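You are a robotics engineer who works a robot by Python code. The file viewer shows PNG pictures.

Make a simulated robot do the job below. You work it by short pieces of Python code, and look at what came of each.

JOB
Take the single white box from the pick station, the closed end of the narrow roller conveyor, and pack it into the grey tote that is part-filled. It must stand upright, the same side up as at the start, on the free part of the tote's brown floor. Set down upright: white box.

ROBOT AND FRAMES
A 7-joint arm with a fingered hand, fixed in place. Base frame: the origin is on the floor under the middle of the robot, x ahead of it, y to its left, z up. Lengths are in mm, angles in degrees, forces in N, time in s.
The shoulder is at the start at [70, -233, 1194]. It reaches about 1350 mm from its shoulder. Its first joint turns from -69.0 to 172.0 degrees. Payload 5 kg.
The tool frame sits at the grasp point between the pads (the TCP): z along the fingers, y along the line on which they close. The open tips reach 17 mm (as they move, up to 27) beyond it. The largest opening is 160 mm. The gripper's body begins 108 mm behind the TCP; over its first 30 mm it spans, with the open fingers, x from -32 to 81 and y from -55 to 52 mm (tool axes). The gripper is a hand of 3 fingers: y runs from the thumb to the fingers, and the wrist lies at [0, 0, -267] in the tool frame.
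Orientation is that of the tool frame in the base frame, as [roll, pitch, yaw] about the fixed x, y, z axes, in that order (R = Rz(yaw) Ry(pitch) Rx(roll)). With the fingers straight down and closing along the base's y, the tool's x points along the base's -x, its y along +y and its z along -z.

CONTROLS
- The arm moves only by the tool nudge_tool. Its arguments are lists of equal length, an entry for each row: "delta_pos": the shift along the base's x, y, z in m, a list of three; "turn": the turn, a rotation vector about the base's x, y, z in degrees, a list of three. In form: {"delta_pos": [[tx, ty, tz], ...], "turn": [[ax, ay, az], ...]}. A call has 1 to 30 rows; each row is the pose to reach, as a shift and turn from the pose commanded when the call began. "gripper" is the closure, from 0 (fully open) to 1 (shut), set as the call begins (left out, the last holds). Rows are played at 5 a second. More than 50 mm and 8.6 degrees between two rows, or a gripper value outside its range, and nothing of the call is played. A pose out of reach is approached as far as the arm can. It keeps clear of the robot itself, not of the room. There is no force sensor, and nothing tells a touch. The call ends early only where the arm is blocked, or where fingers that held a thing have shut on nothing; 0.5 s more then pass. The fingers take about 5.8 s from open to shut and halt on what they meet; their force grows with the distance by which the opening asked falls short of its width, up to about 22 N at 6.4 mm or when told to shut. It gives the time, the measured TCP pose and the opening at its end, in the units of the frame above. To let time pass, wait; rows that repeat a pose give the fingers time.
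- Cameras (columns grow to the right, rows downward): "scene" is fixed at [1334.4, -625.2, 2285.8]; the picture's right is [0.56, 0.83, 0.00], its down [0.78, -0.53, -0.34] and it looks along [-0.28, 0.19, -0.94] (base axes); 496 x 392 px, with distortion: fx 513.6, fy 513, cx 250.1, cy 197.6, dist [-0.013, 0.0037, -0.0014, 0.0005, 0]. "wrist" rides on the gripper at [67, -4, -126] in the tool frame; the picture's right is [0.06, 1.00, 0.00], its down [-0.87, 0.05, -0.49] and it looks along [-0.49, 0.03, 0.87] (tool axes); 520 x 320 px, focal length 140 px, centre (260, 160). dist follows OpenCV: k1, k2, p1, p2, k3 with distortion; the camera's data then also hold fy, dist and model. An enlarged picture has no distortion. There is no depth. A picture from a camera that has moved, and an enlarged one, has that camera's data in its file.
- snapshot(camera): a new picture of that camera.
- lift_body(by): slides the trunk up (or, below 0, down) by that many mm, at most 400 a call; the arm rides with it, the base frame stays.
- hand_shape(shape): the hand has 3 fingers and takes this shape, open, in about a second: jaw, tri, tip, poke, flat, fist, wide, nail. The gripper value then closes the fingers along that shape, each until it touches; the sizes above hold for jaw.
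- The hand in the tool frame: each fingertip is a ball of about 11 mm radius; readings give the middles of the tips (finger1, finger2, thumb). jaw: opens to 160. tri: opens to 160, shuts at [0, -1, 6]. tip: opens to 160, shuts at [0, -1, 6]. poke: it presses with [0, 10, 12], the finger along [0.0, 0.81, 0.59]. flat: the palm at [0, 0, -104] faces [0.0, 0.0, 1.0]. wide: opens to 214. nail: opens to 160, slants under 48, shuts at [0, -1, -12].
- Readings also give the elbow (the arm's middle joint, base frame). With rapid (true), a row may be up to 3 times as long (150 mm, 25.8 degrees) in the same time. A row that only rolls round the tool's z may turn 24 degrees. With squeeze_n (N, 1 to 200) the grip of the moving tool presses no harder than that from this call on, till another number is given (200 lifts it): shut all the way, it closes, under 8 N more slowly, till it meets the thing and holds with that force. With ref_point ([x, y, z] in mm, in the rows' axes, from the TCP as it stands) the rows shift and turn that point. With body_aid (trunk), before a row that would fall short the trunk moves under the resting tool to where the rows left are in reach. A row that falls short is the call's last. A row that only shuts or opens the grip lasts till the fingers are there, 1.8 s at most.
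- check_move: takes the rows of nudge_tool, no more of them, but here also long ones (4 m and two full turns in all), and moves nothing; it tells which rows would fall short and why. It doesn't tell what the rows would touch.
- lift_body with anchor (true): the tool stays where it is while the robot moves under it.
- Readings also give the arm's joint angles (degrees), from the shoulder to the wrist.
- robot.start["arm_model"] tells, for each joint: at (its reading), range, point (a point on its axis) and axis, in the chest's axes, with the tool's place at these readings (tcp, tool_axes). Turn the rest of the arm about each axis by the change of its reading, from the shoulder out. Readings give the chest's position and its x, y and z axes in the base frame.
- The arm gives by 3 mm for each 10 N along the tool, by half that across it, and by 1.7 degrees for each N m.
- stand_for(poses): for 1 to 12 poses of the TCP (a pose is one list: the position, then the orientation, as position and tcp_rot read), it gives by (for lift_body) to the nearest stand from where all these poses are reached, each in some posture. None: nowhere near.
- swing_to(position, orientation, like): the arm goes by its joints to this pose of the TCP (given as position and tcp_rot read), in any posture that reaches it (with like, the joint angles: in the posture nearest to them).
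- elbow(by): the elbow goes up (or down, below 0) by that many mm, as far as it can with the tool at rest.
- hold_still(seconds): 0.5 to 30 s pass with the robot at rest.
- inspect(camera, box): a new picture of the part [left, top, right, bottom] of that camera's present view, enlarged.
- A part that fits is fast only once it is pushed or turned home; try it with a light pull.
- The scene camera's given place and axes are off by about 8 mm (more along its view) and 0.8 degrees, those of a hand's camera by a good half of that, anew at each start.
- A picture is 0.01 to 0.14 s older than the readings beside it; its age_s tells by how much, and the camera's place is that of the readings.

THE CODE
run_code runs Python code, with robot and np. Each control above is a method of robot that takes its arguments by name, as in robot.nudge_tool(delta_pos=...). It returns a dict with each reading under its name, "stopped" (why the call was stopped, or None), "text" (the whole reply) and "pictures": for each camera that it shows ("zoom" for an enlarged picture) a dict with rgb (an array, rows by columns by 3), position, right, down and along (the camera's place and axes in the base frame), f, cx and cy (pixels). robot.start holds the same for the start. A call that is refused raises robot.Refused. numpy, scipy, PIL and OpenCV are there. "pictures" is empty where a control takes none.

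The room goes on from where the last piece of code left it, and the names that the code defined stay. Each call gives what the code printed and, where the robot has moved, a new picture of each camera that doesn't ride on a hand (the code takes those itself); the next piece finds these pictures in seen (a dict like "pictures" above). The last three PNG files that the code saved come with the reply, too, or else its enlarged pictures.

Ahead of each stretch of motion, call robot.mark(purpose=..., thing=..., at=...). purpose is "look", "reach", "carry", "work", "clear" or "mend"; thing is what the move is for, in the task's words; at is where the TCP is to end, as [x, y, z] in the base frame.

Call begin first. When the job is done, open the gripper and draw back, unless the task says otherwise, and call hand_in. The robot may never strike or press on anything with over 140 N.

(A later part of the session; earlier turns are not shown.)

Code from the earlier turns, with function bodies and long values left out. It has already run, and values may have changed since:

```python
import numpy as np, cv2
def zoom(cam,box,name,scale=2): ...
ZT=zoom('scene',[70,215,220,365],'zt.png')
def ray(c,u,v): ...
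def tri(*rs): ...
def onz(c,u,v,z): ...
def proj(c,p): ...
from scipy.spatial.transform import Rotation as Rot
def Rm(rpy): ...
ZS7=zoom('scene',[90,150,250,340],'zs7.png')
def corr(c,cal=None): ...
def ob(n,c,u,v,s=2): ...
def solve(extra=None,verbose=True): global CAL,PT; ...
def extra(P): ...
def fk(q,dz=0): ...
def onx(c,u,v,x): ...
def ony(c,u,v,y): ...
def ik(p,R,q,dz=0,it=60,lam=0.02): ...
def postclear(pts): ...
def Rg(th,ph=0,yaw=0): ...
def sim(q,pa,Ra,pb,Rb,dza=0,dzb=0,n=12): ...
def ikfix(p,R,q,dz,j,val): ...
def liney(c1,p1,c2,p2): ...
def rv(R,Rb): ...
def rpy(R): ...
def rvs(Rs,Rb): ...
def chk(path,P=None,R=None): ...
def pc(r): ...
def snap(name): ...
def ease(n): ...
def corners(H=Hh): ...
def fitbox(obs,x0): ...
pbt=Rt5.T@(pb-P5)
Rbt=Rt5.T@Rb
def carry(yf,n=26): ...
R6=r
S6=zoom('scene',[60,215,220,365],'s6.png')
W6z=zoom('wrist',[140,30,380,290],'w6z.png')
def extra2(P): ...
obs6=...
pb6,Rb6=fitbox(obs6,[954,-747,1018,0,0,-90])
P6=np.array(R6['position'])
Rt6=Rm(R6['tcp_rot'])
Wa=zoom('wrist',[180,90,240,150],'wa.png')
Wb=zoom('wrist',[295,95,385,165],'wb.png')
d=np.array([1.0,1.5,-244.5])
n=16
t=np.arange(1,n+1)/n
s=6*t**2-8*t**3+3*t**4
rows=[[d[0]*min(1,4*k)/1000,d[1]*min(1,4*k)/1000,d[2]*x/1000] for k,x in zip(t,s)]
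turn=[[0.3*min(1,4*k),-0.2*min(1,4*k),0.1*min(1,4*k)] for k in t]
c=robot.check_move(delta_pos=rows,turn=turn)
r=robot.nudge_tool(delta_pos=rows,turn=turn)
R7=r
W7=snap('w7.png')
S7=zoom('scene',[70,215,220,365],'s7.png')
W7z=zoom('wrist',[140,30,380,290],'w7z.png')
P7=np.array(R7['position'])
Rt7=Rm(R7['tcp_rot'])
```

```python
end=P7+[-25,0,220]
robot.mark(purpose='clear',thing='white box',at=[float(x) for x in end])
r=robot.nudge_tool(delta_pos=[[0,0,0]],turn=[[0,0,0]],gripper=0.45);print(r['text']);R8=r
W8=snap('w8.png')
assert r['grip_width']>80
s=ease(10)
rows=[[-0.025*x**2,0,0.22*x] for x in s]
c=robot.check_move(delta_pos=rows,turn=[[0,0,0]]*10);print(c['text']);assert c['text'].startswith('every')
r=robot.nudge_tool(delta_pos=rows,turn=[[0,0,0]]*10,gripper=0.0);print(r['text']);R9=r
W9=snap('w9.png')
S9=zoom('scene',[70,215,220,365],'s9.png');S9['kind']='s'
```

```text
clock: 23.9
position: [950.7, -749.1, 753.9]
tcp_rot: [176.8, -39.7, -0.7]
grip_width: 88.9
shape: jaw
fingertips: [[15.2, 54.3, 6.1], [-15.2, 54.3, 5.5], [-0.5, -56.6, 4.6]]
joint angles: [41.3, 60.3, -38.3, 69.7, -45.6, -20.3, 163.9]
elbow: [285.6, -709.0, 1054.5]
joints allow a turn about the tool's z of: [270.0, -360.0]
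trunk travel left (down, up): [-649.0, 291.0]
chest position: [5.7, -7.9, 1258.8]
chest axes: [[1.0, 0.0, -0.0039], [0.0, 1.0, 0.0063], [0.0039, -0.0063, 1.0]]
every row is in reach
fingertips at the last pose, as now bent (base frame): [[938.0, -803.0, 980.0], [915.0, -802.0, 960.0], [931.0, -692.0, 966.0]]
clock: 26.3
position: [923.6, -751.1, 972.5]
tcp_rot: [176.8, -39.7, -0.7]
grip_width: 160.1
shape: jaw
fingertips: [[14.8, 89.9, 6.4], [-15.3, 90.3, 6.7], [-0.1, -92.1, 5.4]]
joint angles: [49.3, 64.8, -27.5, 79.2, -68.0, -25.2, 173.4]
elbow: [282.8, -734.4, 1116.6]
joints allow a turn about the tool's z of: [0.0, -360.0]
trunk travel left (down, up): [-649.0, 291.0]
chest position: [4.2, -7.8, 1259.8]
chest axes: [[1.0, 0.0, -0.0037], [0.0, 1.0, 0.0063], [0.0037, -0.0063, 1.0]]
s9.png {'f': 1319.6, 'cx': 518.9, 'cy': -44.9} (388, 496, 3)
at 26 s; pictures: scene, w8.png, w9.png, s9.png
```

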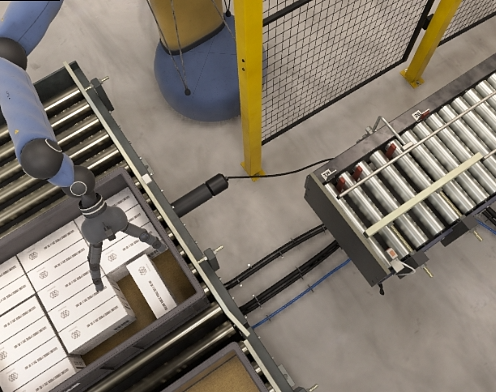

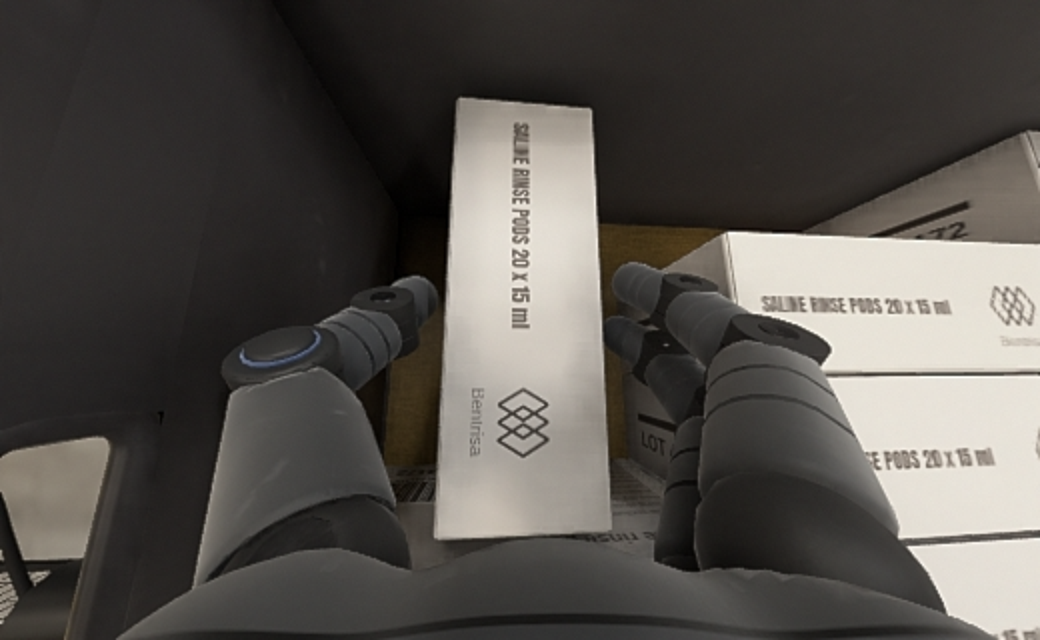

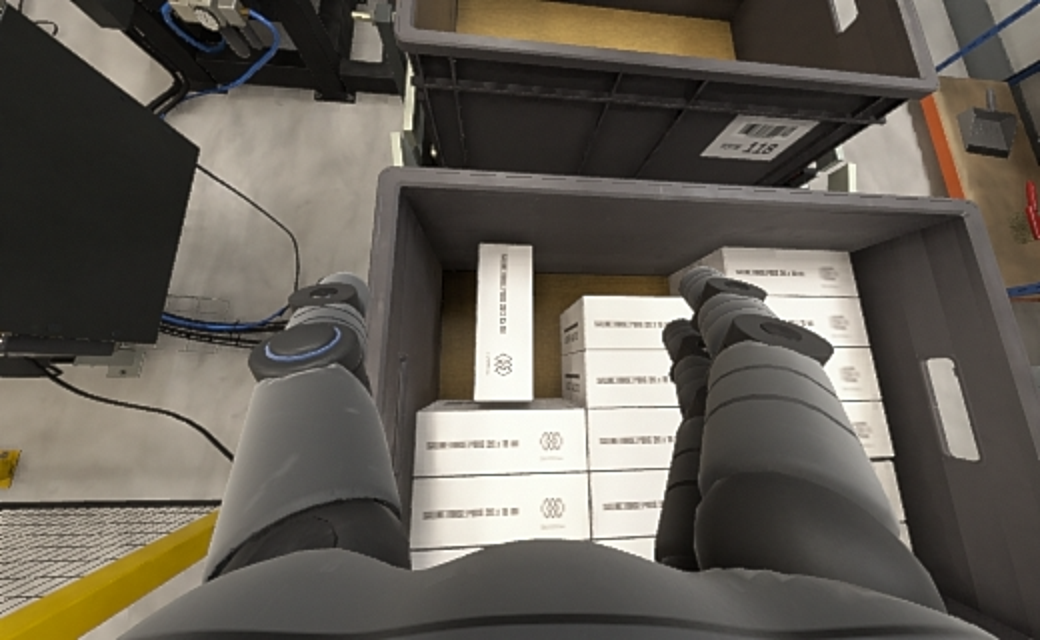

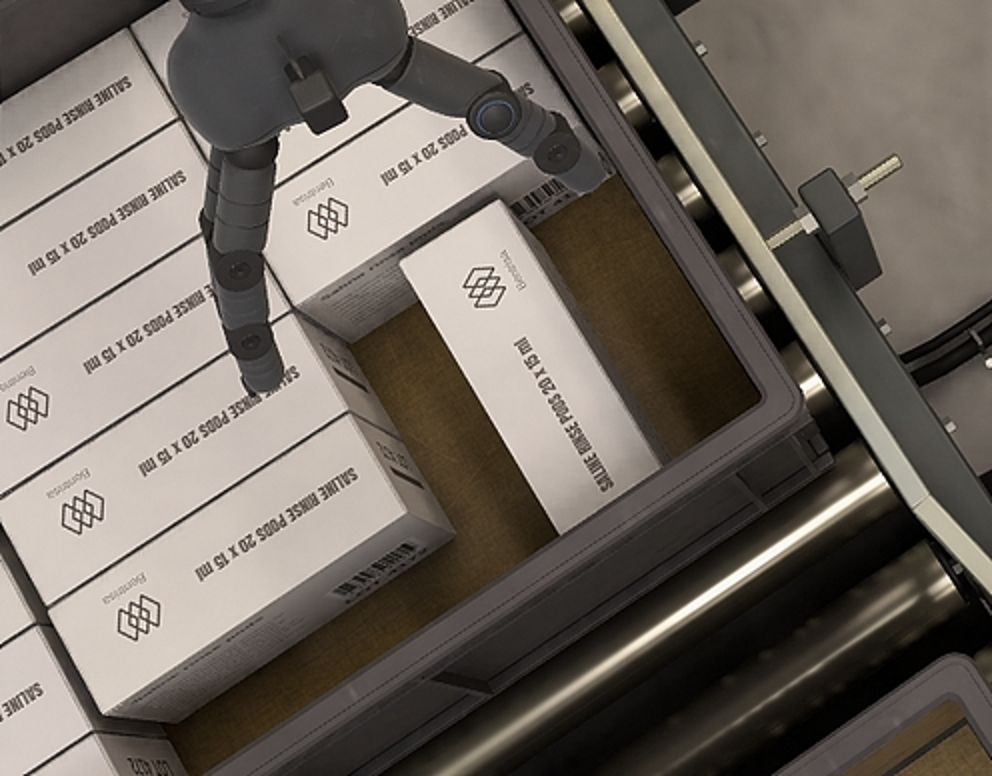

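```python
W9z=zoom('wrist',[195,105,325,215],'w9z.png');W9z['kind']='w'
pbf,Rbf=fitbox([('b1',W9,474,400),('b2',W9,479,244),('b3',W9,532,246),('b4',W9,533,400),('b1',S9,499,199),('b4',S9,400,264)],[954,-747,774,0,0,-90])
print(pbf,Rot.from_matrix(Rbf).as_euler('xyz',degrees=True))
def g(c): return cv2.resize(cv2.cvtColor(c['rgb'],cv2.COLOR_RGB2GRAY),None,fx=4,fy=4,interpolation=cv2.INTER_CUBIC)
a=g(ZT)
for nm,c in (('down',S7),('end',S9)):
    b=g(c)
    for n,(u,v) in {'l5':(140,616),'t5':(335,487),'l4':(82,512),'l3':(305,228),'rim':(770,410)}.items():
        u*=2;v*=2
        m=cv2.matchTemplate(b[v-60:v+60,u-60:u+60],a[v-40:v+40,u-40:u+40],cv2.TM_CCOEFF_NORMED)
        print(nm,n,(np.array(cv2.minMaxLoc(m)[3])-20)*1500/(4*1319.6),'mm',round(float(m.max()),2))
```

```text
w9z.png {'f': 407.5, 'cx': 260.0, 'cy': 160.0} (320, 520, 3)
res [ 0.3  0.2  0.2 -0.5 -0.6  0.3 -1.2 -0.3 -0.2  0.7 -0.4 -0.5  0. ] H 125.5
[ 954.2 -745.8  771.4] [  0.4   1.4 -90.5]
down l5 [0. 0.] mm 1.0
down t5 [0. 0.] mm 1.0
down l4 [0. 0.] mm 1.0
down l3 [0. 0.] mm 0.99
down rim [-0.3  0.3] mm 0.96
end l5 [-1.1  0.6] mm 0.97
end t5 [-1.1  0.3] mm 0.98
end l4 [0. 0.] mm 1.0
end l3 [0. 0.] mm 1.0
end rim [0. 0.] mm 0.97
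at 26 s; pictures: w9z.png
```

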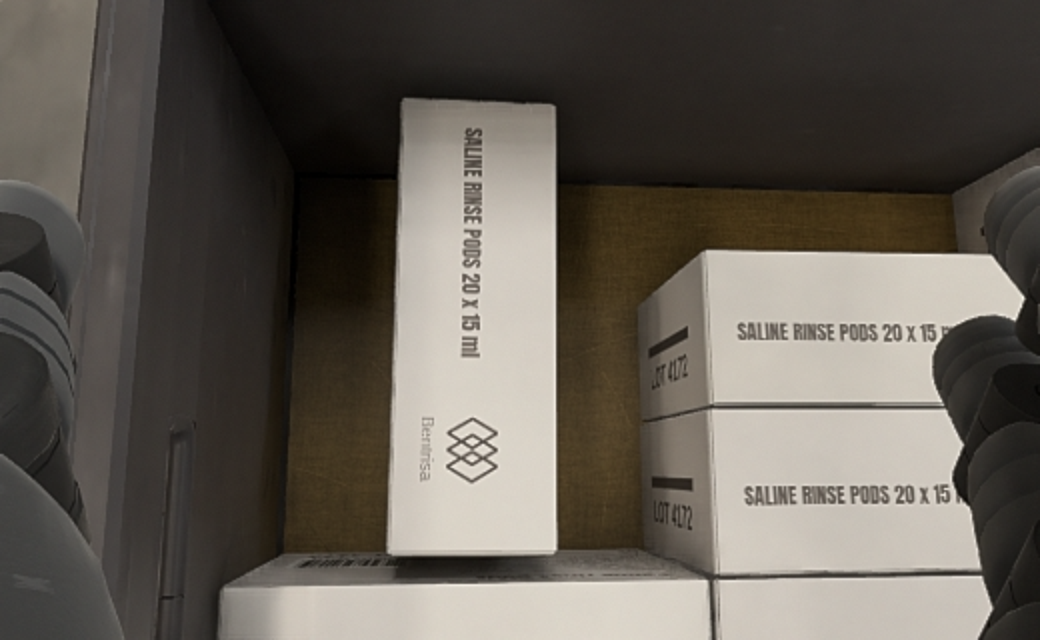

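Request:
hand_in()

```text
Handed in.
```

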